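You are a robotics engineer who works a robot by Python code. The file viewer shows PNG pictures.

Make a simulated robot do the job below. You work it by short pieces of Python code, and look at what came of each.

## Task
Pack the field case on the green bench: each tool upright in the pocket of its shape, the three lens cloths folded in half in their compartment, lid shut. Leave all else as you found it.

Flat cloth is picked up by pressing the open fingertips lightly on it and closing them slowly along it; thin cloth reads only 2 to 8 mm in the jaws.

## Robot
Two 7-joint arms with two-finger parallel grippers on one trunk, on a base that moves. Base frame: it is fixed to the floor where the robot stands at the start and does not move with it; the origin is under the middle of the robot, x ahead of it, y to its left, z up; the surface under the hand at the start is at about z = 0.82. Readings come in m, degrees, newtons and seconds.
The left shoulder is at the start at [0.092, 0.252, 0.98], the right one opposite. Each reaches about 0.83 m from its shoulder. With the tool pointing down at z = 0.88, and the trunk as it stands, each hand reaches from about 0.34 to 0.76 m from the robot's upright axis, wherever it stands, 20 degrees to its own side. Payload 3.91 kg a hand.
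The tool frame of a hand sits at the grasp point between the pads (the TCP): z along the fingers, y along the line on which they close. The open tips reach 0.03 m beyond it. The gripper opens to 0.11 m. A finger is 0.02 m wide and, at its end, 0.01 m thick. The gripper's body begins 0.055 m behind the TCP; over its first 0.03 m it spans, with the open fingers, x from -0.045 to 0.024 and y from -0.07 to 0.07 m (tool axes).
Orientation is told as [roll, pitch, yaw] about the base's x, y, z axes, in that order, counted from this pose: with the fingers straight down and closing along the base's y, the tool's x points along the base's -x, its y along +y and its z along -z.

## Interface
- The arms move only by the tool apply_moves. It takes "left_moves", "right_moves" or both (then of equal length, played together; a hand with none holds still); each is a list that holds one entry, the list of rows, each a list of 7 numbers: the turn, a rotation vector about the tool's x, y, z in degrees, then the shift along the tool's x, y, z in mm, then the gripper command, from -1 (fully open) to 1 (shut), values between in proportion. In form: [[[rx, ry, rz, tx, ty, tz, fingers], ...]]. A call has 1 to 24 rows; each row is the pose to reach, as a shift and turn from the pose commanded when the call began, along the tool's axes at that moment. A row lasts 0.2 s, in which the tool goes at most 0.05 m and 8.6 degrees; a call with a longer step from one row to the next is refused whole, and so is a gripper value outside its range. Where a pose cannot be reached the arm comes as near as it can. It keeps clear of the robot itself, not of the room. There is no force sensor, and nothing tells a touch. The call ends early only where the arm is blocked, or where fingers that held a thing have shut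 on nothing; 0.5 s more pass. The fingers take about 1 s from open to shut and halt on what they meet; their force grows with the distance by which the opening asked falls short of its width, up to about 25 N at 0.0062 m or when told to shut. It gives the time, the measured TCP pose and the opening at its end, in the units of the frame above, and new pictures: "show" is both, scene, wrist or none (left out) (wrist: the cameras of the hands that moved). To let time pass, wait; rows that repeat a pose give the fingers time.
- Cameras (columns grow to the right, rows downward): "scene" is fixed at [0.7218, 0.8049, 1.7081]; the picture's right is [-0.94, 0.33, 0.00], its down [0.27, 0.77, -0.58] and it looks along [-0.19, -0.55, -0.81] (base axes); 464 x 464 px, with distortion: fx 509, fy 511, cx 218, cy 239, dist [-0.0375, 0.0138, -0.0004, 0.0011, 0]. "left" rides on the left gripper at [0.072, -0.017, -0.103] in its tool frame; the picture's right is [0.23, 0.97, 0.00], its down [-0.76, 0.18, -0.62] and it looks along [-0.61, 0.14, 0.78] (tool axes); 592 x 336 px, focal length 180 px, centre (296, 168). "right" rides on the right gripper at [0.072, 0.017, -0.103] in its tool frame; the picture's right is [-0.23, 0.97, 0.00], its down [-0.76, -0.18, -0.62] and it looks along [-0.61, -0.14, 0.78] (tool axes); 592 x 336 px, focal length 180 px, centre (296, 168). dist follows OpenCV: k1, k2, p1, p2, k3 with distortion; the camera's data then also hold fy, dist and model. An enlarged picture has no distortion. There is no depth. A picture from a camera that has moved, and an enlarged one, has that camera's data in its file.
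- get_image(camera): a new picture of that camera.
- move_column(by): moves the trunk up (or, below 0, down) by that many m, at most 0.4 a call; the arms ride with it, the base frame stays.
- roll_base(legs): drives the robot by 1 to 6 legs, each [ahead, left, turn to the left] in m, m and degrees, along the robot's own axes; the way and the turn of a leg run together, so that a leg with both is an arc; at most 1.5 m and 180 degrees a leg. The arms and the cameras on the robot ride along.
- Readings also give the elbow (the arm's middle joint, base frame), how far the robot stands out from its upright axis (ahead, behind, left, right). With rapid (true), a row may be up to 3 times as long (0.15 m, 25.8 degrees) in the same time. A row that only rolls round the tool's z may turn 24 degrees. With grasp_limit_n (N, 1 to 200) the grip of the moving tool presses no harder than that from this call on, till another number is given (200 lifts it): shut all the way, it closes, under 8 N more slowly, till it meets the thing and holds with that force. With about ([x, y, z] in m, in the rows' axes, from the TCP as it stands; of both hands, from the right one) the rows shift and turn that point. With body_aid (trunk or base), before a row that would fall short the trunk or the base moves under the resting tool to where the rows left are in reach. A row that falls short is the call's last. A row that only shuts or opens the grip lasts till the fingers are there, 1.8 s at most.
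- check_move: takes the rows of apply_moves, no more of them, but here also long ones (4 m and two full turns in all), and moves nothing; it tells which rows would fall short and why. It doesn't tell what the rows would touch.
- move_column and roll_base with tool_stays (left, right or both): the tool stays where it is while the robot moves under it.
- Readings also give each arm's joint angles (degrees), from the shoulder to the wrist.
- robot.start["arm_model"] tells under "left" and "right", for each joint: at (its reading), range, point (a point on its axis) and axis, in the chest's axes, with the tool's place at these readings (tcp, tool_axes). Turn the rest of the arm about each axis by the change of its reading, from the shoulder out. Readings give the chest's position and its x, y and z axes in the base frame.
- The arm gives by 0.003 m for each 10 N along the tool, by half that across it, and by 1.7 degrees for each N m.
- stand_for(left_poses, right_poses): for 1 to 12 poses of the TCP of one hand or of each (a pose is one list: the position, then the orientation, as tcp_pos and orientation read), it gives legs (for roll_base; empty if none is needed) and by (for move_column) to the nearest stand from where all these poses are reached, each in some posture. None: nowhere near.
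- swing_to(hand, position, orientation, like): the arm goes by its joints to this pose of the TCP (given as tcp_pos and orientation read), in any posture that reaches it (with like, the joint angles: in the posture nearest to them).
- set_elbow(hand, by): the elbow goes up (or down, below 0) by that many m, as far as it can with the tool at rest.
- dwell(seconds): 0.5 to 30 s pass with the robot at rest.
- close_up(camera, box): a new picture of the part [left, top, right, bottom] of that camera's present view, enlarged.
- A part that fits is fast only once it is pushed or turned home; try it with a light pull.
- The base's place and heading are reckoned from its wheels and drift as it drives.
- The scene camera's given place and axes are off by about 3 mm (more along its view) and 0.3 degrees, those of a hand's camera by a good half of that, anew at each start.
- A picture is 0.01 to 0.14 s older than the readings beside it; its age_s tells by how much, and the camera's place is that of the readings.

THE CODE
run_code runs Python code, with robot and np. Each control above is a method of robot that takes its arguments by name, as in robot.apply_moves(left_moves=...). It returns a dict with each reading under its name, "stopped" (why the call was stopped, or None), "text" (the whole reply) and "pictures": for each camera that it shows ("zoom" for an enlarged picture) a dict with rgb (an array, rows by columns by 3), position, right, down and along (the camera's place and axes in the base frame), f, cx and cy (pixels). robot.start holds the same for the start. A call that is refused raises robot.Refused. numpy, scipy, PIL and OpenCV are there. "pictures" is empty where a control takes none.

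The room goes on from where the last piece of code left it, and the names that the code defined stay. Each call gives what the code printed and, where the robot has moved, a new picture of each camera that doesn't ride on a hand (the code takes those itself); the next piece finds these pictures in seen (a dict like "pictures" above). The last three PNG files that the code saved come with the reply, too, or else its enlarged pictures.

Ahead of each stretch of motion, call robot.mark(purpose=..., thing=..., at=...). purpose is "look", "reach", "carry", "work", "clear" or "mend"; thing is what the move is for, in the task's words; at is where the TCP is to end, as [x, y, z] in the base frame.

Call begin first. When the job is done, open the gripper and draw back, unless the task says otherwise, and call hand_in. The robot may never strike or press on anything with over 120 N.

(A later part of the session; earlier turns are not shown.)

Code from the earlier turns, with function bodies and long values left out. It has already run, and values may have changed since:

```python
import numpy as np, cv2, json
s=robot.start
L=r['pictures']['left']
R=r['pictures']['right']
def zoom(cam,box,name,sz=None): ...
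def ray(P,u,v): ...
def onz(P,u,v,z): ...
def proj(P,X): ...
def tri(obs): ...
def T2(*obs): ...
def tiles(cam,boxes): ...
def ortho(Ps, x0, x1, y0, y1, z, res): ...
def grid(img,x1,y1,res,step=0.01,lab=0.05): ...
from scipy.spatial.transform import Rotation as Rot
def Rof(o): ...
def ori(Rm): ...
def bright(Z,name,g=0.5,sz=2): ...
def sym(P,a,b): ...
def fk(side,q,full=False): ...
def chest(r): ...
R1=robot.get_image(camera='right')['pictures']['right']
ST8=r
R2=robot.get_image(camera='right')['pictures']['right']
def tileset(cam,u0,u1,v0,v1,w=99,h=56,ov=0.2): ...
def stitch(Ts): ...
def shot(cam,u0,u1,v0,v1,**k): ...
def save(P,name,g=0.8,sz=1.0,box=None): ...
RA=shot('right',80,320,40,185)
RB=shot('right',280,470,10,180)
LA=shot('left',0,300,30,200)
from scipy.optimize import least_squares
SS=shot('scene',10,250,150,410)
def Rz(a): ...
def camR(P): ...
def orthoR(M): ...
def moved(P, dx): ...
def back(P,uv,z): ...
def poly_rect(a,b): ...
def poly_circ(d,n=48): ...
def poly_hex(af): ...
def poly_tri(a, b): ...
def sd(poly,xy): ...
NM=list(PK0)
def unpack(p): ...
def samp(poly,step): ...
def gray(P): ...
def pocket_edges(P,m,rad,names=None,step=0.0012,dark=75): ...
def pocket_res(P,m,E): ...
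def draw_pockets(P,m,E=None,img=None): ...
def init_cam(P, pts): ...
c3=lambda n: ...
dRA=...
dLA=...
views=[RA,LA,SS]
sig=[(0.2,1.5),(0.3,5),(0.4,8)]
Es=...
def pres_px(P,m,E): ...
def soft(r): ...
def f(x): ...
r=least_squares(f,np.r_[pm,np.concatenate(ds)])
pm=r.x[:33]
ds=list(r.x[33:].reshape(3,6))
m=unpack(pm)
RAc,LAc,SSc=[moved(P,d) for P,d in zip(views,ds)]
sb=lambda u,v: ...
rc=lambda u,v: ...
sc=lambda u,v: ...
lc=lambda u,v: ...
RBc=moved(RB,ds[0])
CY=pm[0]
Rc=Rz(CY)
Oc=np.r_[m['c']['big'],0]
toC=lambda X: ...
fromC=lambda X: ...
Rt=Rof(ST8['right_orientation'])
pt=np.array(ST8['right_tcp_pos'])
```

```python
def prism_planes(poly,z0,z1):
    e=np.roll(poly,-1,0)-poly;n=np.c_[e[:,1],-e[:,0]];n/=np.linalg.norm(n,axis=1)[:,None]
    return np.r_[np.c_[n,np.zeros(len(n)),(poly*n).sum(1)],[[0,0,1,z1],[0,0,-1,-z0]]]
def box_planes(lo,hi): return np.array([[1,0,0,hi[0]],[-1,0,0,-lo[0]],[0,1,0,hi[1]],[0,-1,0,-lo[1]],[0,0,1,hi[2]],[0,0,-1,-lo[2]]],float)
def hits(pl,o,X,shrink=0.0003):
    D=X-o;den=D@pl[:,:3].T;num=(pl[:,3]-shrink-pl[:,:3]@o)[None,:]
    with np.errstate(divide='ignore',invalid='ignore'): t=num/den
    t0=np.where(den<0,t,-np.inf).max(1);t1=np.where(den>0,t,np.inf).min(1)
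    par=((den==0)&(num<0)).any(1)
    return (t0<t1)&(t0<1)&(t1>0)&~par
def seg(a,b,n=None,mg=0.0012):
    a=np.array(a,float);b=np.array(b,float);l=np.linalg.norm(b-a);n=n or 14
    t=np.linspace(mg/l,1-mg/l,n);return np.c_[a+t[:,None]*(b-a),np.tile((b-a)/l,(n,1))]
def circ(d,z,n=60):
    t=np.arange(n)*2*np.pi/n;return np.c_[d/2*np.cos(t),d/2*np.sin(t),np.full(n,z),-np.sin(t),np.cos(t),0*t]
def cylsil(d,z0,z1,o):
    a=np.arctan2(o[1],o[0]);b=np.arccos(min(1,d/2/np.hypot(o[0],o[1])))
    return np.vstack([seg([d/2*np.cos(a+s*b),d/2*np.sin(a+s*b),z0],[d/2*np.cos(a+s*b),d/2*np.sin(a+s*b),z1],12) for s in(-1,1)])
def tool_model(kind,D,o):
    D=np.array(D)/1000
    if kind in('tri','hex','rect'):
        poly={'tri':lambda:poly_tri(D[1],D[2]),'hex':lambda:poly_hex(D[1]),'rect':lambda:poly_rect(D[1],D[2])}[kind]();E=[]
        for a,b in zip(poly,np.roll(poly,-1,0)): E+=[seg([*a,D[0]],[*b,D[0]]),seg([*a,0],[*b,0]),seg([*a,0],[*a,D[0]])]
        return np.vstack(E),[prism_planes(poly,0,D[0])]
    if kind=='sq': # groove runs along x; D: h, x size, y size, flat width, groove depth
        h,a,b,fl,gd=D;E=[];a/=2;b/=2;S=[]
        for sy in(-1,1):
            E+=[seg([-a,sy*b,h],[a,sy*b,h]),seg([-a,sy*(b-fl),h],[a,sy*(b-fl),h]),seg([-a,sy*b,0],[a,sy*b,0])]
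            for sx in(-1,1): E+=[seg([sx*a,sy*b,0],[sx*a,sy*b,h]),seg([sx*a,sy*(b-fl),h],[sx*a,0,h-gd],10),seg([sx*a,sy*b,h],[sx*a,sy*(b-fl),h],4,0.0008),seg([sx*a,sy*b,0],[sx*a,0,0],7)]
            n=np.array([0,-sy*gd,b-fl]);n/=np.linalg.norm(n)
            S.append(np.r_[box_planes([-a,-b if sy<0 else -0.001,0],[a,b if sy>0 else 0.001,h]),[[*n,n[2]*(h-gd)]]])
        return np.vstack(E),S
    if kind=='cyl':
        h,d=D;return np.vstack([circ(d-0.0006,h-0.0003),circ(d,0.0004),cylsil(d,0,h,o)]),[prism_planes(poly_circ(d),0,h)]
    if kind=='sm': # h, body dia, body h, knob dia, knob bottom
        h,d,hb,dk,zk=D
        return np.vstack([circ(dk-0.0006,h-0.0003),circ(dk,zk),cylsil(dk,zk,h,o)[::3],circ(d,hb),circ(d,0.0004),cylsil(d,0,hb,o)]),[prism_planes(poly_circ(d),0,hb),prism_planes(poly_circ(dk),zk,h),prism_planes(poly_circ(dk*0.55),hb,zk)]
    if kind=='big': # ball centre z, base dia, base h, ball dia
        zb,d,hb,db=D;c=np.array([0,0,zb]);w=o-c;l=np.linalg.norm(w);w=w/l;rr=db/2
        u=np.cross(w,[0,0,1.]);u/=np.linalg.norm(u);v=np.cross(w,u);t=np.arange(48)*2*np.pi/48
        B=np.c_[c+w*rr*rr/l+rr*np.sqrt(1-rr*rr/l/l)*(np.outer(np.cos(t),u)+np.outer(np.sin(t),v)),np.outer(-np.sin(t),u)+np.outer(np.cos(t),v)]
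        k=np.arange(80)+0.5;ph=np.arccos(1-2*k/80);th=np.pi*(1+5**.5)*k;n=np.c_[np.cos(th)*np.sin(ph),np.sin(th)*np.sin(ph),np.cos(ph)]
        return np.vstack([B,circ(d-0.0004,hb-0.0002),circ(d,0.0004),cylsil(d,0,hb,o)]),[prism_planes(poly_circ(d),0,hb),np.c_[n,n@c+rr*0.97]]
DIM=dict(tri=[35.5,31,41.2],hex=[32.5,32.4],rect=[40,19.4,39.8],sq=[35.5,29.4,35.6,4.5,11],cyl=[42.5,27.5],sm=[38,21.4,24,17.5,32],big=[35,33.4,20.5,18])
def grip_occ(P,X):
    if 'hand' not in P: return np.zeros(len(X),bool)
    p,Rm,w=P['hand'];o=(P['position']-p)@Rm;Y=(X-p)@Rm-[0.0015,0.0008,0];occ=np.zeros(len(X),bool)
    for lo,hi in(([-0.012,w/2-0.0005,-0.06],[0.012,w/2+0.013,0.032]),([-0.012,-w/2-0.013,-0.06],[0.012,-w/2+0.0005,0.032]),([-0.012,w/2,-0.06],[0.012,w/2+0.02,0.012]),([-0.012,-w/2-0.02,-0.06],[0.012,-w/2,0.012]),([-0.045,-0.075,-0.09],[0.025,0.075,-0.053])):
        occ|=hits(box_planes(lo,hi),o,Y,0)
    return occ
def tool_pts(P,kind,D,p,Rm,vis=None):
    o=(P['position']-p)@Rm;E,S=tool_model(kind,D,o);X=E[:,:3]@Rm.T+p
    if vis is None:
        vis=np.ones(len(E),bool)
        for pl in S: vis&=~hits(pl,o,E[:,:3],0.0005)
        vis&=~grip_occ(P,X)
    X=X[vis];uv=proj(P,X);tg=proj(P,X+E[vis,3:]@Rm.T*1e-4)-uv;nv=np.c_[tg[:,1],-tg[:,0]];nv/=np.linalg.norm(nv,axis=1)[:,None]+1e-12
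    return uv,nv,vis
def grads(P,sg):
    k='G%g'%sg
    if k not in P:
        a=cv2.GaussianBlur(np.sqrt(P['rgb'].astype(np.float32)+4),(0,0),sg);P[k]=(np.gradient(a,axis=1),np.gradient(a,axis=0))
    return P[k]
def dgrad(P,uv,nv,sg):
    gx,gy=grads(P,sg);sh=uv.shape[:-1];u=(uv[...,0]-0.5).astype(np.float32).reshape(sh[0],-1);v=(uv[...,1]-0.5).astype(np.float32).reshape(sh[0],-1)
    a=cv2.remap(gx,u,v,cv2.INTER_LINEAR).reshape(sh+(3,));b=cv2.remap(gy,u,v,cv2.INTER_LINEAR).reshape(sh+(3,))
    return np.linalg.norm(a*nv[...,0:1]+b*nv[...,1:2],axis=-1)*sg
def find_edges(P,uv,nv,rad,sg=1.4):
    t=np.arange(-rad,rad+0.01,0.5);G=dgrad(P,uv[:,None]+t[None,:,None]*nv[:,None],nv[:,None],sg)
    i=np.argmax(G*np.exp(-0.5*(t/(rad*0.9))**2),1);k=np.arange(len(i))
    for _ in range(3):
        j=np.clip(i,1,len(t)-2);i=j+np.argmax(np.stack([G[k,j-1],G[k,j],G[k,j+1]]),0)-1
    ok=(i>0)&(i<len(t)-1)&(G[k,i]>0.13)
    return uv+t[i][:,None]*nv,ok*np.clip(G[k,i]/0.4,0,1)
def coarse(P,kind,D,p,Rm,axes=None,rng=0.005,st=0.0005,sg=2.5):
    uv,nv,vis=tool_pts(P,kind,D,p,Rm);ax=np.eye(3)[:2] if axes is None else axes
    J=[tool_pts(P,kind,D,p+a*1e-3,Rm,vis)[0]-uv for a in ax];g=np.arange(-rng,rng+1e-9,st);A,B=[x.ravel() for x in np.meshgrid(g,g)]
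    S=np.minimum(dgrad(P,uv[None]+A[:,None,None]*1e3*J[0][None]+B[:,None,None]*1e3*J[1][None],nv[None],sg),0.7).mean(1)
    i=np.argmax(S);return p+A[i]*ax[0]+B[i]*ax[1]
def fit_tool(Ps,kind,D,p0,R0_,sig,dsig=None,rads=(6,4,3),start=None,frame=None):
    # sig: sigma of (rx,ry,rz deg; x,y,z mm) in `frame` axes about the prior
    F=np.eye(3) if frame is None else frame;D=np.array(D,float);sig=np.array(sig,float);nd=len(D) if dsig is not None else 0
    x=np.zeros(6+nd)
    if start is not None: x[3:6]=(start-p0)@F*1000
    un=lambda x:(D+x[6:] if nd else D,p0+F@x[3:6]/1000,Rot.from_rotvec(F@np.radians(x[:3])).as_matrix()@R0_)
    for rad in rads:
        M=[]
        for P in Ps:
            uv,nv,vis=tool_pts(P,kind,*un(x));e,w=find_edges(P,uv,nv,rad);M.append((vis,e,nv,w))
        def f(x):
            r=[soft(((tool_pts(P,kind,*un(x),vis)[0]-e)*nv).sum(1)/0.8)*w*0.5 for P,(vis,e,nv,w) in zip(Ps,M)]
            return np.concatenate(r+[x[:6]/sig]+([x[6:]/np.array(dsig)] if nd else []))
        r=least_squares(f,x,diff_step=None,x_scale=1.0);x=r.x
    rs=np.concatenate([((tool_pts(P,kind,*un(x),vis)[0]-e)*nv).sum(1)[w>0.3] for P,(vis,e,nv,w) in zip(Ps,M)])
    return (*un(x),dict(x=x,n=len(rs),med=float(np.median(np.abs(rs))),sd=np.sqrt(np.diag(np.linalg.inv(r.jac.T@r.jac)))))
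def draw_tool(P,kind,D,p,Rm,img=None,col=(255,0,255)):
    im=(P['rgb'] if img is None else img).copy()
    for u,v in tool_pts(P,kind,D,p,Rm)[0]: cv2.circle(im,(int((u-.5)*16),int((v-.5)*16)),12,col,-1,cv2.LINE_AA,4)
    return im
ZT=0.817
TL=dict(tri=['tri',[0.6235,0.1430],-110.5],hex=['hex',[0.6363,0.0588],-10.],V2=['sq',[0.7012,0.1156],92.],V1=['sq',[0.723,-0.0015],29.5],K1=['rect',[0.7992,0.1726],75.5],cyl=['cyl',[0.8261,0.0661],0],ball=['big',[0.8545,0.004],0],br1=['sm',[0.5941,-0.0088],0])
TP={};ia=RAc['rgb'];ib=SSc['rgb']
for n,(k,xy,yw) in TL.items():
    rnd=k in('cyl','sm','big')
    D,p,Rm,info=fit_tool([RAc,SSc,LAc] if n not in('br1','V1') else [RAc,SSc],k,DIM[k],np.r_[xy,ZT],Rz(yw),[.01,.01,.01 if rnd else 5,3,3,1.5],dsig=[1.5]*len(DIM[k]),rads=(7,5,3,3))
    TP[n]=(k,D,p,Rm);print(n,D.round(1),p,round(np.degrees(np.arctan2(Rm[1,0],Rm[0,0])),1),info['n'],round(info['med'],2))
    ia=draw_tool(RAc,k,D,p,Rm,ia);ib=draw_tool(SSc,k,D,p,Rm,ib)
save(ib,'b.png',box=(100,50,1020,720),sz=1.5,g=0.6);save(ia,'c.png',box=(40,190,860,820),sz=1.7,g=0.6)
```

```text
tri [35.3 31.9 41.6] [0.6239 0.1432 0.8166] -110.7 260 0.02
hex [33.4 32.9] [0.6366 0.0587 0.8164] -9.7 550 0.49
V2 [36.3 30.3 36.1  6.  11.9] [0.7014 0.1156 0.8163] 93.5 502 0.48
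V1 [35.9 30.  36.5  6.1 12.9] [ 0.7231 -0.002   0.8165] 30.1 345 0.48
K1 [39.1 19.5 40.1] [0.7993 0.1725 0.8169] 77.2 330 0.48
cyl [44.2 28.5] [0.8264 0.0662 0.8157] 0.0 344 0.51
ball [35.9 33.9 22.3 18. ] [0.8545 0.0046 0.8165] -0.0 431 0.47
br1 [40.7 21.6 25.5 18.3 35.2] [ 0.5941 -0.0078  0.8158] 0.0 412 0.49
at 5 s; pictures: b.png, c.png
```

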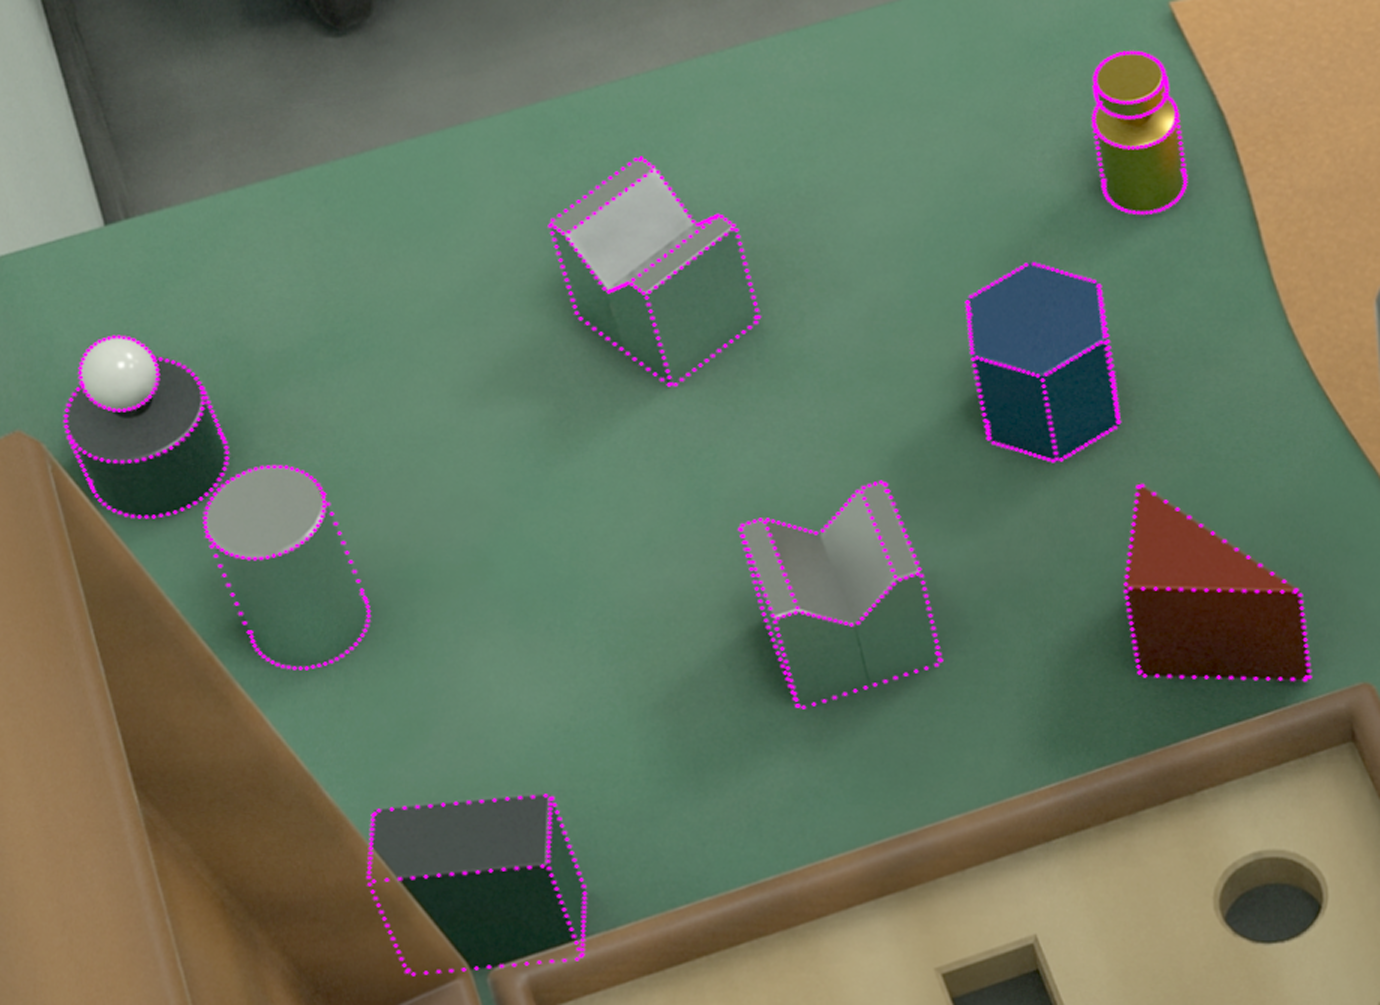

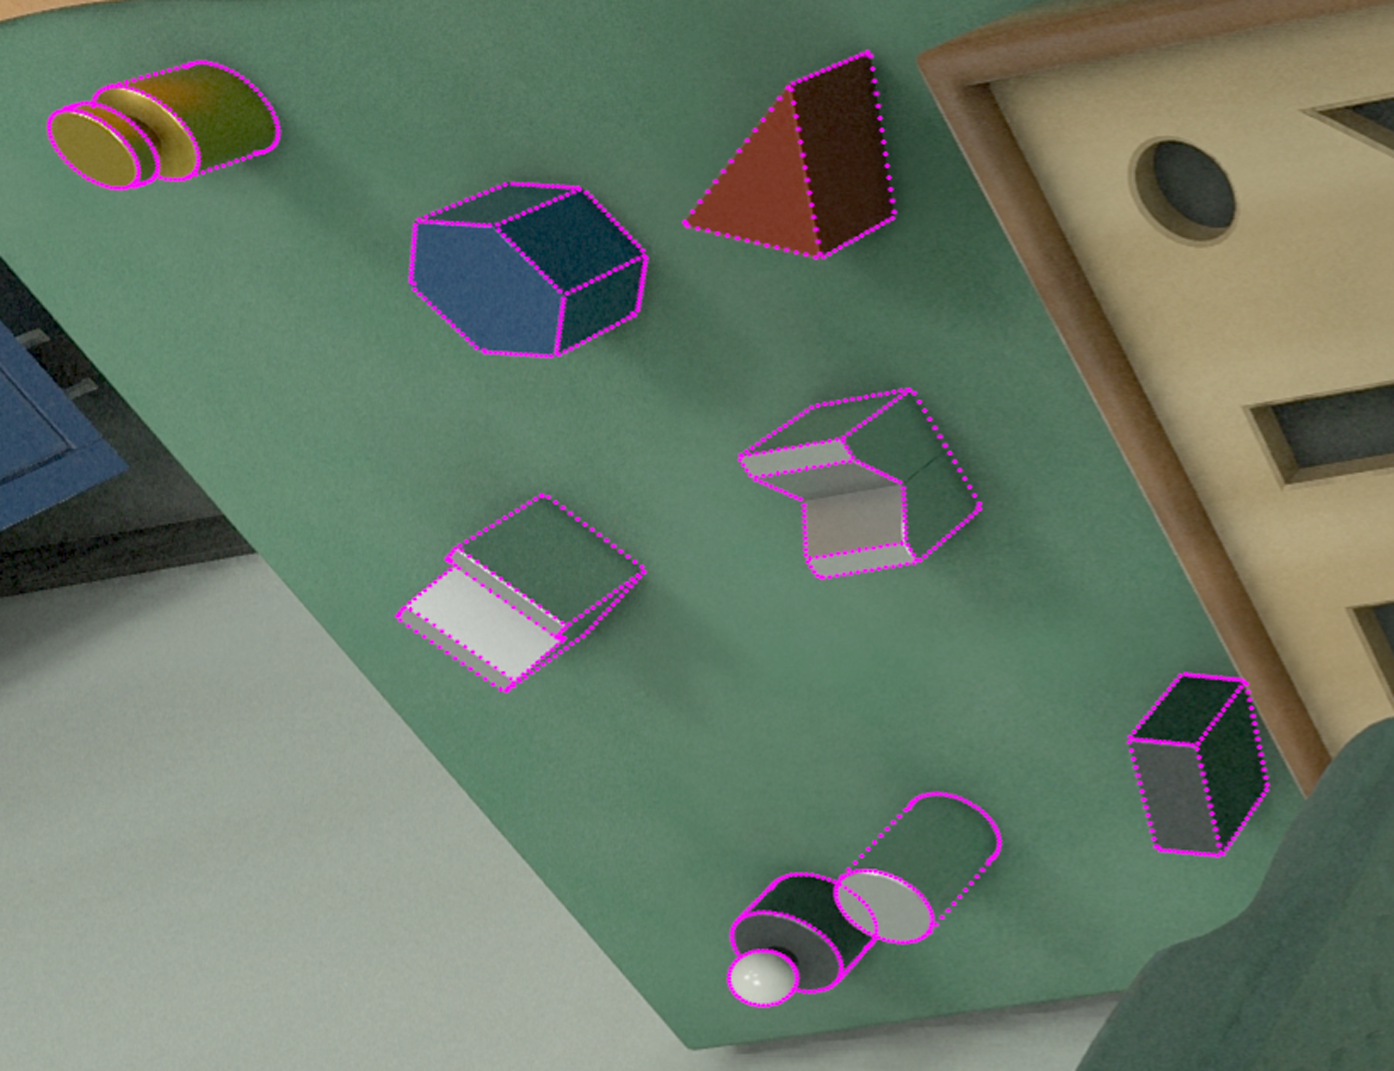

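```python
DIM=dict(tri=[35.3,31.9,41.6],hex=[33.2,32.9],rect=[39.1,19.6,40.1],sq=[36,30.1,36.1,6,12.3],cyl=[43.5,28.0],sm=[40.3,21.7,25,18.3,34.8],big=[35.9,33.9,22.3,18])
CMD={};GRIP={'left':-1.,'right':-1.}
def sync(r,sides=('left','right')):
    for sd_ in sides: CMD[sd_]=np.r_[r[sd_+'_tcp_pos'],r[sd_+'_orientation']].astype(float)
sync(ST8)
gw=lambda w:float(np.clip(1-2*w/0.11,-1,1))
def W(p,e=None,g=None,v=42,b=0.04,w=7.8): return dict(p=np.array(p,float),e=None if e is None else np.array(e,float),g=g,v=v,b=b,w=w)
def dense(side,wps,N=60):
    Q=[CMD[side].copy()];G=[];g=GRIP[side]
    for w in wps:
        Q.append(np.r_[w['p'],Q[-1][3:] if w['e'] is None else w['e']]);g=g if w['g'] is None else w['g'];G.append(g)
    n=len(wps);ln=[max(np.linalg.norm(Q[i+1][:3]-Q[i][:3]),1e-6) for i in range(n)]
    fi=[0]+[min(0.5,wps[i-1]['b']/ln[i]) for i in range(1,n)];fo=[min(0.5,wps[i]['b']/ln[i]) for i in range(n-1)]+[0]
    if n>1: fo[0]=min(0.9,wps[0]['b']/ln[0]);fi[-1]=min(0.9,wps[-2]['b']/ln[-1])
    out=[];meta=[];t=np.arange(N)[:,None]/N
    for i in range(n):
        d=Q[i+1]-Q[i];a=Q[i]+fi[i]*d;b=Q[i+1]-fo[i]*d
        out.append(a+t*(b-a));meta+=[(G[i],wps[i]['v'],wps[i]['w'])]*N
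        if i<n-1:
            c=Q[i+1]+fi[i+1]*(Q[i+2]-Q[i+1]);out.append((1-t)**2*b+2*t*(1-t)*Q[i+1]+t*t*c)
            meta+=[(G[i] if k<N/2 else G[i+1],wps[i]['v']+(wps[i+1]['v']-wps[i]['v'])*k/N,wps[i]['w']) for k in range(N)]
    out.append(Q[-1][None]);meta.append(meta[-1]);return np.vstack(out),np.array(meta)
def plan(paths,ease=(1.2,1.6)):
    Ds={k:dense(k,w) for k,w in paths.items()};cost=None
    for k,(Q,M) in Ds.items():
        Rs=Rot.from_euler('xyz',Q[:,3:],degrees=True)
        c=np.maximum(np.linalg.norm(np.diff(Q[:,:3],axis=0),axis=1)*1000/M[:-1,1],np.degrees((Rs[1:]*Rs[:-1].inv()).magnitude())/M[:-1,2])
        cost=c if cost is None else np.maximum(cost,c)
    S=np.r_[0,np.cumsum(cost+1e-9)];tot=S[-1];a,b=ease
    n=max(1,int(np.ceil(tot+(a+b)/2)));tt=np.linspace(0,n,n*40+1);sp=np.minimum(1,np.minimum((tt+1e-6)/max(a,1e-6),(n-tt+1e-6)/max(b,1e-6)))
    ss=np.r_[0,np.cumsum((sp[1:]+sp[:-1])/2)];ss=(ss/ss[-1]*tot)[40::40];idx=np.interp(ss,S,np.arange(len(S)))
    return {k:np.c_[np.stack([np.interp(idx,np.arange(len(Q)),Q[:,j]) for j in range(6)],1),M[np.minimum(np.ceil(idx).astype(int),len(M)-1),0]] for k,(Q,M) in Ds.items()}
def rel(c,T):
    Rm=Rof(c[3:6]);return [[*map(float,np.degrees(Rot.from_matrix(Rm.T@Rof(q[3:6])).as_rotvec())),*map(float,(q[:3]-c[:3])@Rm*1000),float(q[6])] for q in T]
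def hold(side,g,n=1): return np.tile(np.r_[CMD[side],g],(n,1))
def play(T,quiet=False,**kw):
    global ST8
    n=len(next(iter(T.values())));k=int(np.ceil(n/24));cuts=np.linspace(0,n,k+1).round().astype(int)
    for a,b in zip(cuts[:-1],cuts[1:]):
        r=robot.apply_moves(**{sd_+'_moves':[rel(CMD[sd_],t[a:b])] for sd_,t in T.items()},**kw);ST8=r
        for sd_,t in T.items(): CMD[sd_]=t[b-1,:6].copy();GRIP[sd_]=t[b-1,6]
        err={sd_:np.r_[(np.array(r[sd_+'_tcp_pos'])-CMD[sd_][:3])*1000,np.degrees(Rot.from_matrix(Rof(r[sd_+'_orientation'])@Rof(CMD[sd_][3:]).T).as_rotvec())] for sd_ in T}
        if r['stopped'] or max(np.abs(e[:3]).max() for e in err.values())>8:
            print('STOPPED',r['text'],err);raise RuntimeError('stopped')
    if not quiet:
        for sd_ in T: print(f"t={r['time']} {sd_} rows={n} pos={r[sd_+'_tcp_pos']} ori={r[sd_+'_orientation']} w={r[sd_+'_grip_width']} err={err[sd_].round(1)} q={r[sd_+'_joint angles']}")
    return r
def check(T):
    n=len(next(iter(T.values())));ix=np.unique(np.linspace(0,n-1,min(n,24)).round().astype(int))
    r=robot.check_move(**{sd_+'_moves':[rel(CMD[sd_],t[ix])] for sd_,t in T.items()});print(r['text']);return r
# clearance model
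def surf(lo,hi,st=0.006):
    g=[np.linspace(a,b,max(2,int((b-a)/st)+1)) for a,b in zip(lo,hi)];X=np.stack(np.meshgrid(*g),-1).reshape(-1,3)
    return X[(np.isclose(X,lo)|np.isclose(X,hi)).any(1)]
_t=np.arange(20)*np.pi/10
BODY=np.vstack([surf([-0.024,-0.07,-0.085],[0.024,0.07,-0.055],0.008),surf([-0.055,-0.03,-0.125],[0,0.03,-0.06],0.01),surf([-0.035,-0.055,-0.125],[0.035,0.055,-0.085],0.012),surf([0.05,-0.04,-0.13],[0.095,0.04,-0.088],0.012)]+[np.c_[0.055*np.cos(_t),0.055*np.sin(_t),np.full(20,z)] for z in np.arange(-0.25,-0.12,0.02)])
def fingers(w): return np.vstack([surf([-0.01,w/2,0.01],[0.01,w/2+0.01,0.03],0.005)*[1,s_,1] for s_ in(1,-1)]+[surf([-0.01,w/2,-0.055],[0.01,w/2+0.018,0.01],0.006)*[1,s_,1] for s_ in(1,-1)])
def dbox(X,lo,hi):
    d=np.maximum(np.array(lo)-X,X-np.array(hi));return np.linalg.norm(np.maximum(d,0),axis=1)+np.minimum(d.max(1),0)
LIDA=100.3;HINGE=np.array([0.104,0,0.8745])
def lidR(a): return Rot.from_euler('y',a,degrees=True).as_matrix()
def clear_of(X,skip=(),lida=None):
    Y=toC(X);o={}
    o['bench']=(X[:,2]-ZT).min();o['wall']=(0.196-Y[:,0]).min()
    o['case']=min(dbox(Y,*b).min() for b in [([-0.103,-0.142,0.8],[-0.094,0.441,0.873]),([0.094,-0.142,0.8],[0.103,0.441,0.873]),([-0.103,-0.142,0.8],[0.103,-0.133,0.873]),([-0.103,0.432,0.8],[0.103,0.441,0.873]),([-0.1,0.134,0.8],[0.1,0.142,0.872])])
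    o['insert']=dbox(Y,[-0.1,-0.14,0.8],[0.1,0.14,m['zt']+0.001]).min();o['floor']=dbox(Y,[-0.1,0.14,0.8],[0.1,0.44,0.827]).min()
    Z=(Y-HINGE)@lidR(LIDA if lida is None else lida)
    o['lid']=min(dbox(Z,*b).min() for b in [([-0.207,-0.142,0.028],[-0.002,0.441,0.036]),([-0.207,-0.142,0],[-0.198,0.441,0.036]),([-0.011,-0.142,0],[-0.002,0.441,0.036]),([-0.207,-0.142,0],[-0.002,-0.133,0.036]),([-0.207,0.432,0],[-0.002,0.441,0.036])])
    o['tab']=dbox(Z,[-0.231,0.12,0.008],[-0.2,0.181,0.017]).min()
    for n,(k,D,p,Rm) in TP.items():
        if n in skip: continue
        Zt_=(X-p)@Rm;S=tool_model(k,D,np.array([1.,0,1]))[1];o[n]=min((Zt_@pl[:,:3].T-pl[:,3]).max(1).min() for pl in S)
    return o
def clearance(T,skip=(),wheld=None,load=None,lida=None,show=0.03):
    for sd_,t in T.items():
        best={}
        t2=np.vstack([np.r_[CMD[sd_],t[0,6]],t]);t2=np.vstack([t2,(t2[1:]+t2[:-1])/2])
        for q in t2:
            w=max((1-q[6])*0.055,wheld or 0);B=np.vstack([BODY,fingers(w)]+([load] if load is not None else []))
            for k,v in clear_of(B@Rof(q[3:6]).T+q[:3],skip,lida).items(): best[k]=min(best.get(k,9),v)
        print(sd_,len(t),'rows; clearance mm',{k:round(v*1000,1) for k,v in sorted(best.items(),key=lambda kv:kv[1]) if v<show})
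FOFF={'right':np.array([0.0015,0.0008,0]),'left':np.zeros(3)}   # true middle of the pads in the told tool frame, as the hand camera sees it
def yawof(Rm): return np.degrees(np.arctan2(Rm[1,0],Rm[0,0]))
def grasp_for(n,near,tip,side='right',pitch=0):
    k,D,p,Rm=TP[n];c=np.zeros(3);yw=yawof(Rm)
    if k=='tri':
        a,b=D[1]/1000,D[2]/1000;cc=np.hypot(a,b);nn=np.array([b,-a])/cc;c[:2]=poly_tri(a,b)[0]+nn*a*b/cc/2;opts=[yw+np.degrees(np.arctan2(-a,b))-90+180*i for i in range(-2,4)]
    elif k=='hex': opts=[yw+30+60*i for i in range(-6,6)]
    elif k in('sq','rect'): opts=[yw+90*i for i in range(-4,5)]
    else: opts=[near]
    psi=min(opts,key=lambda a:abs(a-near));Rg=Rof(ori(Rz(psi)@Rof([0,pitch,0])));e=np.array([0,pitch,psi])
    tipc=p+Rm@c+[0,0,tip+0.01*abs(np.sin(np.radians(pitch)))]
    return np.r_[tipc-Rg@(FOFF[side]+[0,0,0.03]),e]
G=grasp_for('tri',-58,0.016);print(G)
T=plan({'right':[W(G[:3]+[0,0.03,0.11],G[3:],gw(0.048),b=0.1),W(G[:3]+[0,0,0.05],v=30)]});clearance(T);check(T)
T2_=np.array([np.r_[G[:3]+[0,0,0.05],G[3:],0],np.r_[G,0],[0.63,0.23,0.96,0,0,0,0],[0.627,0.32,0.92,0,0,56,0],[0.627,0.32,0.895,0,0,56,0]]);check({'right':T2_})
```

```text
[  0.6268   0.141    0.8626   0.       0.     -58.2172]
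right 14 rows; clearance mm {'V2': np.float64(29.9)}
every row is in reach
every row is in reach
at 5 s; pictures: scene
```

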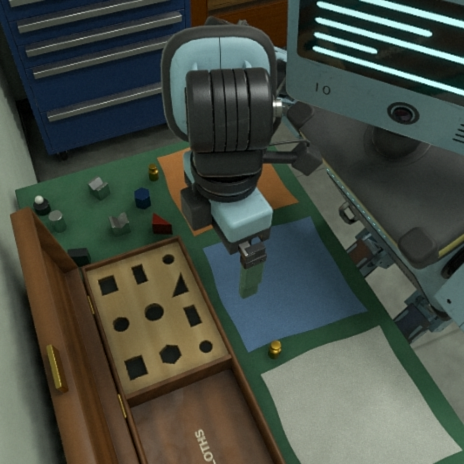

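```python
def wshot(side,u0=150,u1=442,v0=0,v1=205):
    P=shot(side,u0,u1,v0,v1);P['hand']=(np.array(ST8[side+'_tcp_pos']),Rof(ST8[side+'_orientation']),ST8[side+'_grip_width']);P['side']=side;P['cmd']=CMD[side].copy();P['q']=ST8[side+'_joint angles'];return P
robot.mark(purpose='reach',thing='red triangular tool',at=list(map(float,G[:3])))
play(T)
H=wshot('right',100,492);HS={'tri_hover':H}
k,D,p,Rm=TP['tri']
save(draw_pockets(H,m,img=draw_tool(H,k,D,p,Rm)),'a.png',sz=0.65)
```

```text
t=8.7 right rows=14 pos=[0.6273, 0.1419, 0.912] ori=[0.0, 0.0, -58.1] w=0.0484 err=[ 0.5  0.9 -0.6  0.   0.   0.1] q=[135.1, 59.4, -101.2, 121.0, -83.8, 87.0, -53.8]
at 9 s; pictures: scene, a.png
```

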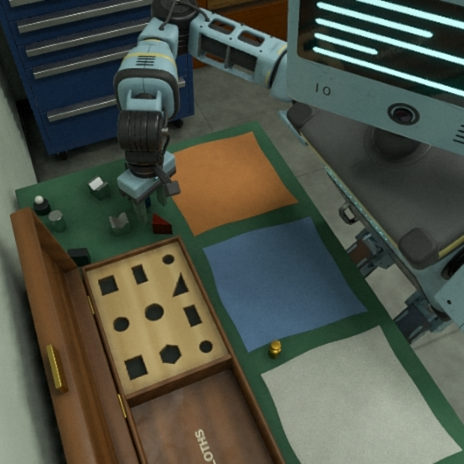

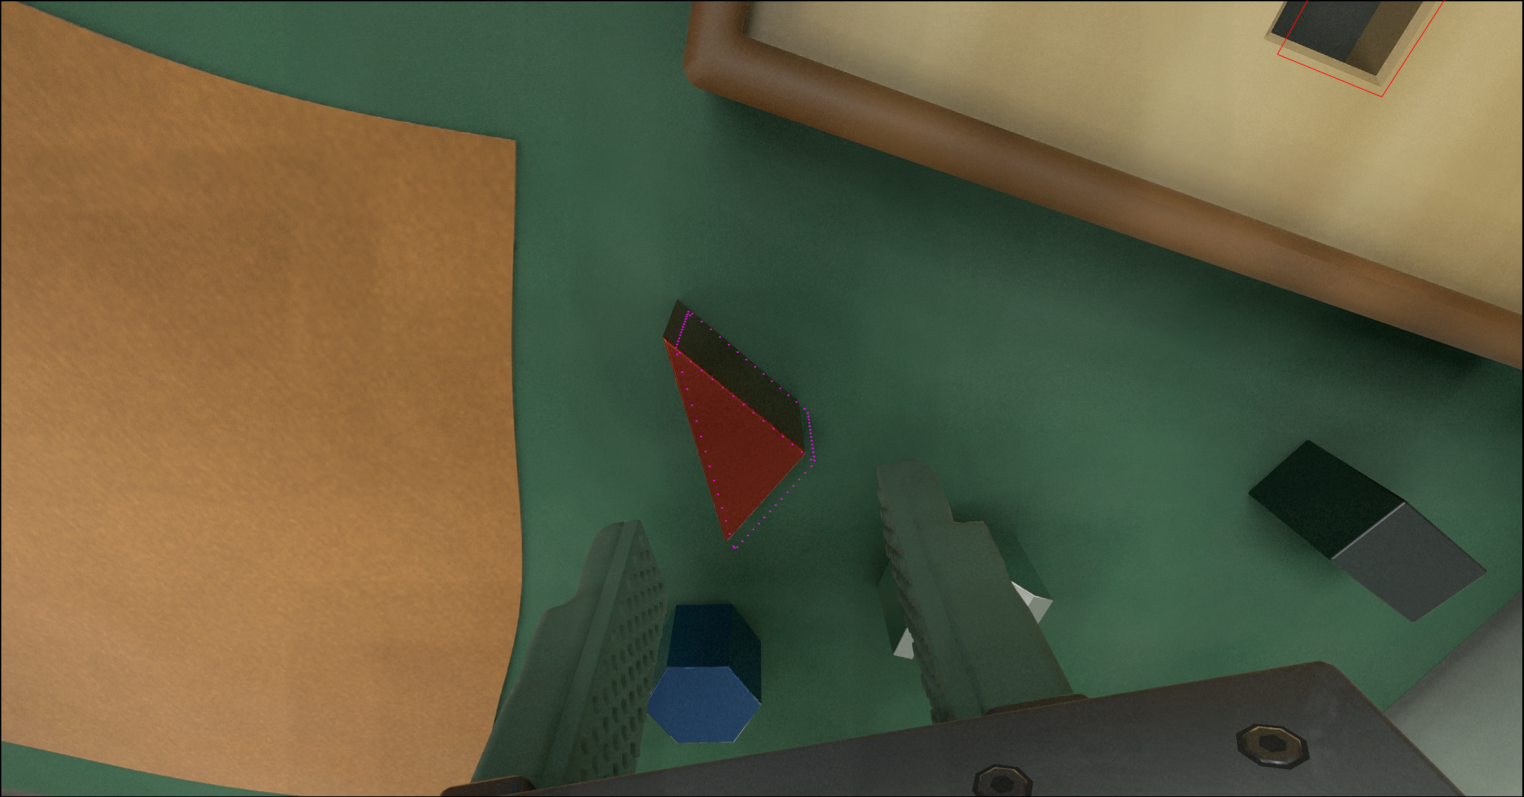

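```python
def locate(P,tools=(),pockets=(),d0=None,sig=(0.5,0.5,0.5,6,6,6),rads=(12,7,4,3),search=True,held=None):
    # correction d of the told camera pose so that it fits the world model
    d=np.zeros(6) if d0 is None else np.array(d0,float);dp=d.copy();sig=np.array(sig)
    for sg in(1.4,2.5): grads(P,sg)
    gray(P)
    def mv(d):
        Q=moved(P,d)
        if 'hand' in P:
            p,Rm,w=P['hand'];Rd=Rot.from_rotvec(np.radians(d[:3])).as_matrix();Q['hand']=(Q['position']+Rd@(p-P['position']),Rd@Rm,w)
        return Q
    def occl(Q,uv,z):
        X=back(Q,uv,z);oc=grip_occ(Q,X)
        for n,(k,D,p,Rm) in TP.items():
            if p[2]<0.84: continue
            o=(Q['position']-p)@Rm
            for pl in tool_model(k,D,o)[1]: oc|=hits(pl,o,(X-p)@Rm,-0.001)
        if held is not None:
            k,D,tp,tR=held;p=Q['hand'][0]+Q['hand'][1]@tp;Rm=Q['hand'][1]@tR;o=(Q['position']-p)@Rm
            for pl in tool_model(k,D,o)[1]: oc|=hits(pl,o,(X-p)@Rm,-0.002)
        return oc
    if search:
        Q=mv(d);X=[];N=[]
        for n in tools:
            k,D,p,Rm=TP[n];uv,nv,vis=tool_pts(Q,k,D,p,Rm);X.append(tool_model(k,D,(Q['position']-p)@Rm)[0][vis,:3]@Rm.T+p);N.append(nv)
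        for n in pockets:
            xy,nn=samp(m['poly'][n],0.002)
            for z,zo in((m['zt'],m['zf']),(m['zf'],m['zt'])):
                Y=np.c_[xy,np.full(len(xy),z)]
                if ((Y-Q['position'])@Q['along']).min()<0.02: continue
                uv=proj(Q,Y);ok=(sd(m['poly'][n],back(Q,uv,zo)[:,:2])<-0.0006)&~occl(Q,uv,z)
                tg=proj(Q,Y+np.c_[-nn[:,1],nn[:,0],0*nn[:,0]]*1e-4)-uv;nv=np.c_[tg[:,1],-tg[:,0]];nv/=np.linalg.norm(nv,axis=1)[:,None];X.append(Y[ok]);N.append(nv[ok])
        X=np.vstack(X);N=np.vstack(N);g=np.arange(-7,7.1,0.5);O_=np.array([[a,b,c_] for a in g for b in g for c_ in(-4,-2,0,2,4)])
        S=np.array([np.minimum(dgrad(Q,proj(Q,X-o/1000)[None],N[None],2.5),1.0).mean() for o in O_]);d[3:]+=O_[np.argmax(S)]
    for rad in rads:
        Q=mv(d);M=[]
        for n in tools:
            uv,nv,vis=tool_pts(Q,*TP[n]);e,w=find_edges(Q,uv,nv,rad);M.append((n,vis,e,nv,w))
        E=pocket_edges(Q,m,rad,list(pockets)) if pockets else {}
        E={n:uv[~occl(Q,uv,m['zt']-0.004)] for n,uv in E.items()};E={n:uv for n,uv in E.items() if len(uv)>3}
        def f(d):
            Q=mv(d);r=[soft(((tool_pts(Q,*TP[n],vis)[0]-e)*nv).sum(1)/1.0)*w*0.35 for n,vis,e,nv,w in M]
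            if E: r.append(soft(pres_px(Q,m,E)/0.8)*0.5)
            return np.concatenate(r+[(d-dp)/sig])
        r=least_squares(f,d);d=r.x
    Q=mv(d);Q['E']=E
    sdv=np.sqrt(np.diag(np.linalg.inv(r.jac.T@r.jac)))
    print('cam corr',d.round(2),'sd',sdv.round(2),'tcp world-told mm',((Q['hand'][0]-P['hand'][0])*1000).round(1) if 'hand' in P else '',
      {n:(int((w>0.3).sum()),round(float(np.median(np.abs(((tool_pts(Q,*TP[n],vis)[0]-e)*nv).sum(1)[w>0.3]))),2)) for n,vis,e,nv,w in M if (w>0.3).any()},{n:(len(uv),round(float(np.median(np.abs(pres_px(Q,m,{n:uv})))),2)) for n,uv in E.items()})
    return Q,d
def show(Q,name='a.png',tools=None,extra=None,sz=0.65,box=None,g=0.7):
    im=draw_pockets(Q,m,Q.get('E'))
    for n in (TP if tools is None else tools):
        if (TP[n][2]-Q['position'])@Q['along']>0.05: im=draw_tool(Q,*TP[n],im)
    if extra is not None: im=draw_tool(Q,*extra,im,(0,255,0))
    save(im,name,sz=sz,box=box,g=g)
Q,d=locate(H,['tri','hex','K1'],['rectR']);show(Q)
```

```text
cam corr [ 0.11 -0.29 -0.09  2.42 -2.16 -0.63] sd [0.09 0.07 0.04 0.22 0.32 0.2 ] tcp world-told mm [ 2.8 -2.  -0.6] {'tri': (85, 0.57), 'hex': (92, 0.45), 'K1': (101, 0.96)} {'rectR': (17, 0.82)}
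at 9 s; pictures: a.png
```

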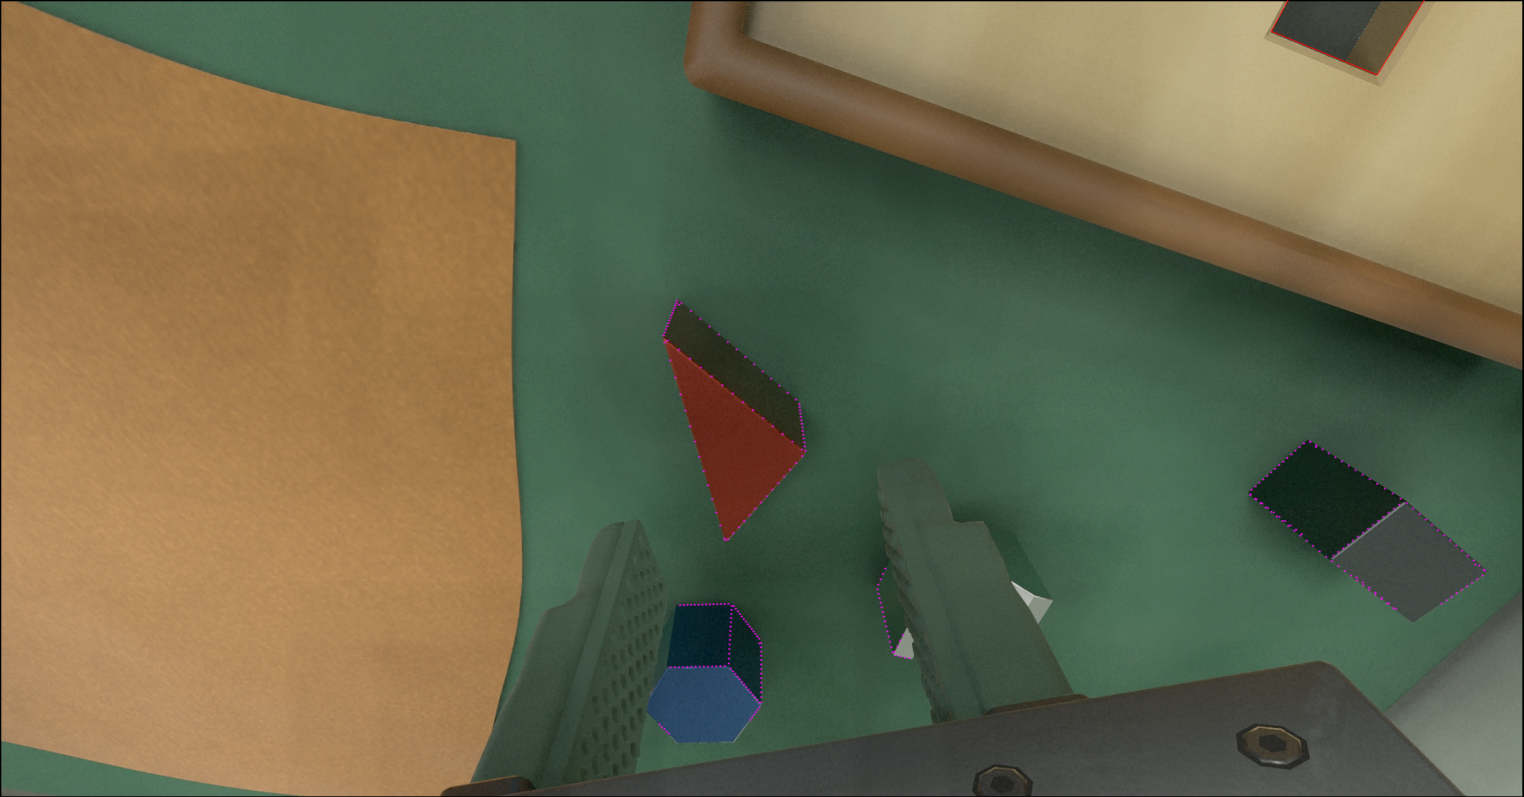

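```python
for P,rr in((R,s),(R2,None),(H,ST8)):
    if rr is None: continue
    Rt=Rof(rr['right_orientation']);print((P['position']-rr['right_tcp_pos'])@Rt,(Rt.T@camR(P)).T.ravel())
print((L['position']-s['left_tcp_pos'])@Rof(s['left_orientation']),(Rof(s['left_orientation']).T@camR(L)).T.ravel())
save(H,'a.png',sz=3,box=(880,660,1480,1000),g=0.55)
```

```text
[ 0.0727  0.0169 -0.1033] [-0.2288  0.9734  0.0022 -0.7628 -0.178  -0.6216 -0.6047 -0.1438  0.7833]
[ 0.0728  0.0165 -0.1033] [-0.2283  0.9736  0.0023 -0.7606 -0.1769 -0.6246 -0.6077 -0.1443  0.7809]
[ 0.0721 -0.0173 -0.104 ] [ 0.2261  0.9741  0.0023 -0.7632  0.1786 -0.621  -0.6053  0.1388  0.7839]
at 9 s; pictures: a.png
```

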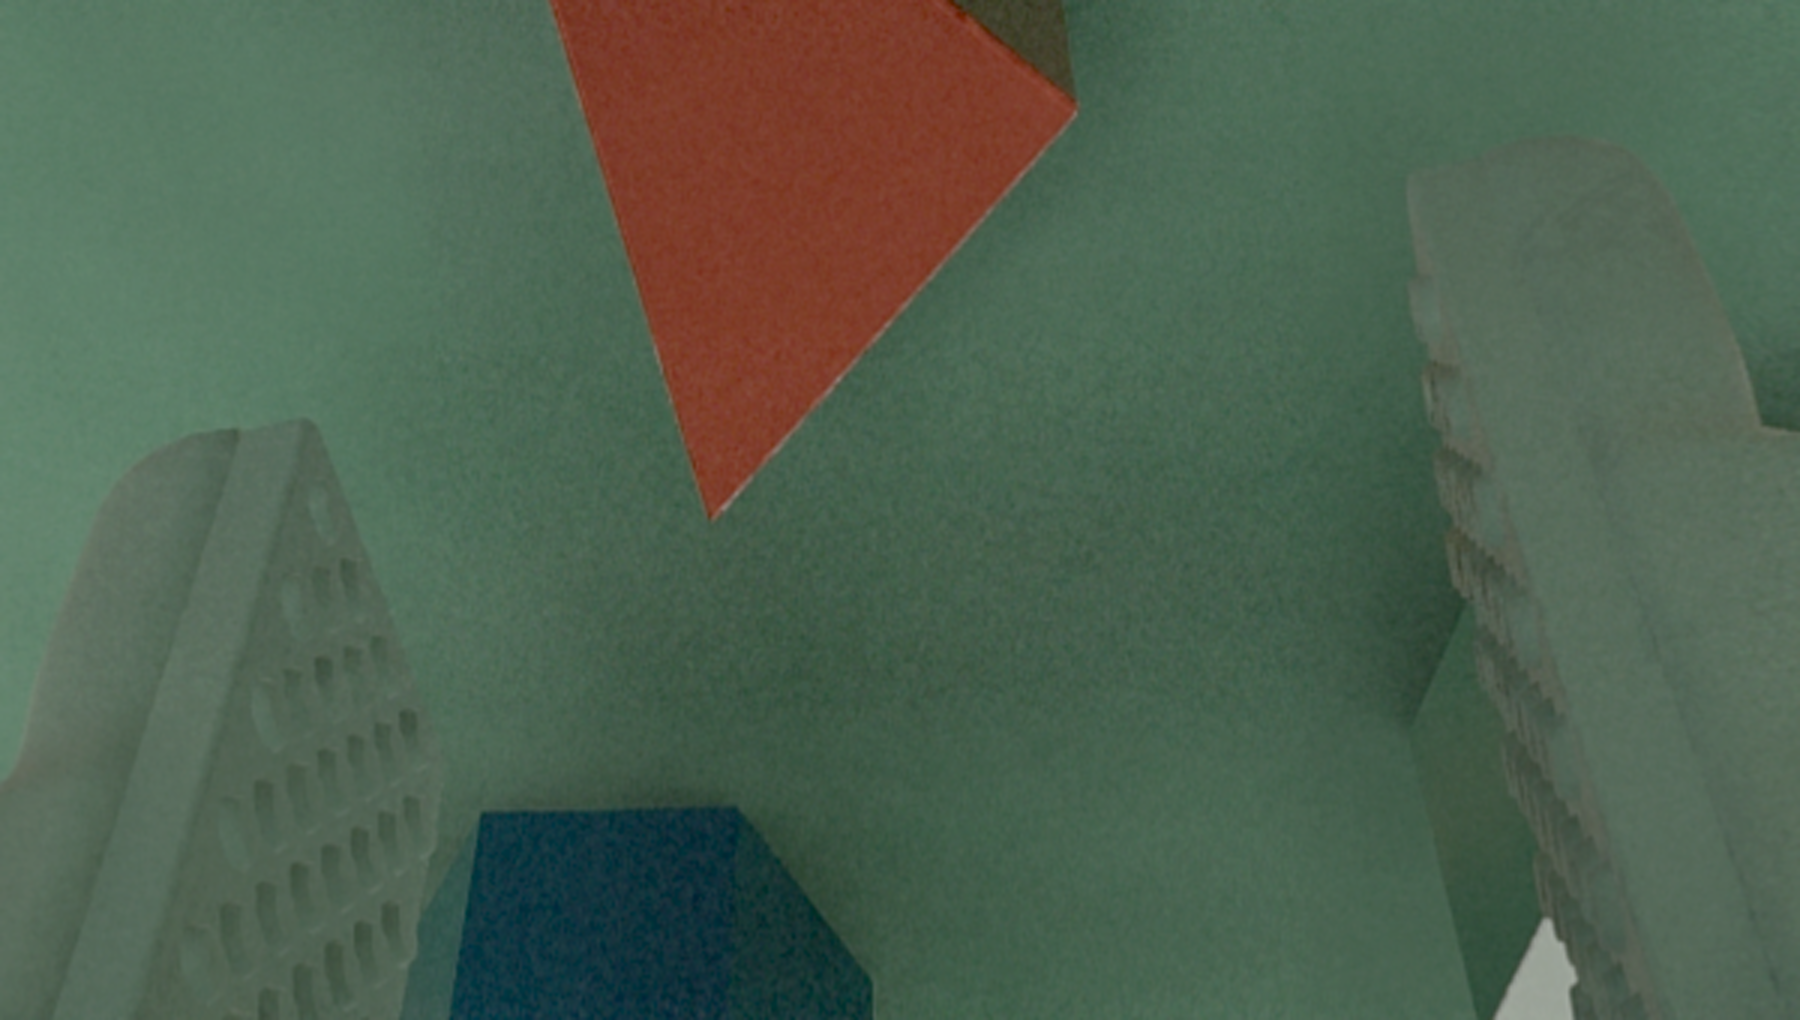

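```python
EXT={'right':(np.array([0.0725,0.0168,-0.1033]),orthoR(np.array([[-0.2285,0.9735,0.002],[-0.762,-0.1775,-0.623],[-0.606,-0.144,0.782]]).T)),
     'left':(np.array([0.0722,-0.0171,-0.1035]),orthoR(np.array([[0.2265,0.974,0.002],[-0.7627,0.178,-0.622],[-0.606,0.140,0.783]]).T))}
def handof(P,side):
    Rh=orthoR(camR(P))@EXT[side][1].T;return P['position']-Rh@EXT[side][0],Rh
def wshot(side,u0=100,u1=492,v0=0,v1=205):
    P=shot(side,u0,u1,v0,v1);P['hand']=(*handof(P,side),ST8[side+'_grip_width']);P['side']=side;P['cmd']=CMD[side].copy();P['q']=ST8[side+'_joint angles'];return P
def tipcheck(P,side,pts):
    p,Rm=handof(P,side)
    for u,v in pts:
        o,d=ray(P,u,v);o=(o-p)@Rm;d=d@Rm;print('tip',((o+d*(0.03-o[2])/d[2])*1000).round(1))
tipcheck(H,'right',[(880+312/3,660+417/3),(880+445/3,660+765/3),(880+1405/3,660+172/3)])
tipcheck(RB,'right',[(517,606),(517,742)]);tipcheck(RA,'right',[(897,607),(954,712)])
FOFF['right']=np.array([0.001,0.0008,0])
H['hand']=(*handof(H,'right'),0.0484);Q,d=locate(H,['tri','hex','K1'],['rectR'],d0=d,search=False,rads=(4,3))
def tocmd(Q,Gw):
    # command that brings the hand (as seen by its camera) to world pose Gw; the tilt stays as commanded
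    p,Rm=Q['hand'][:2];c=Q['cmd'];dy=(ori(Rm)[2]-c[5]+180)%360-180
    return np.r_[Gw[:3]-(p-c[:3]),Gw[3],Gw[4],Gw[5]-dy]
G=grasp_for('tri',-58,0.016);Gc=tocmd(Q,G);print(G,Gc,ori(Q['hand'][1]))
def descend_close(side,Gc,n_close=1):
    T=plan({side:[W(Gc[:3]+[0,0,0.03],Gc[3:],v=24,b=0.01),W(Gc[:3],v=20)]},ease=(0.8,1.4))
    T[side]=np.vstack([T[side],np.tile(np.r_[Gc,1.],(n_close,1))]);return T
play(descend_close('right',Gc))
H2=wshot('right');HS['tri_grasp']=H2
Q2,d2=locate(H2,['hex','K1'],[],d0=d,search=False)
show(Q2)
```

```text
tip [ 10.2 -24.6  30. ]
tip [ -9.4 -24.6  30. ]
tip [10.6 25.6 30. ]
tip [10.5 56.6 30. ]
tip [-9.1 56.8 30. ]
tip [  9.9 -55.6  30. ]
tip [ -8.9 -55.4  30. ]
cam corr [ 0.12 -0.3  -0.08  2.41 -2.21 -0.66] sd [0.09 0.07 0.04 0.22 0.31 0.19] tcp world-told mm [ 2.9 -2.  -0.7] {'tri': (85, 0.57), 'hex': (109, 0.48), 'K1': (101, 0.99)} {'rectR': (17, 0.92)}
[  0.6266   0.1414   0.8626   0.       0.     -58.2172] [  0.6236   0.1426   0.8637   0.       0.     -58.2725] [  0.2783  -0.172  -58.1618]
t=10.3 right rows=5 pos=[0.6236, 0.1437, 0.8632] ori=[0.0, -0.1, -58.4] w=0.0245 err=[-0.   1.1 -0.5 -0.1 -0.1 -0.1] q=[129.2, 59.2, -103.4, 121.8, -90.2, 82.3, -52.1]
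cam corr [ 0.2  -0.24 -0.1   2.91 -2.47 -0.69] sd [0.4  0.4  0.32 1.53 1.6  1.22] tcp world-told mm [ 3.2 -2.1 -0.8] {'hex': (9, 0.31), 'K1': (30, 0.4)} {}
at 10 s; pictures: scene, a.png
```

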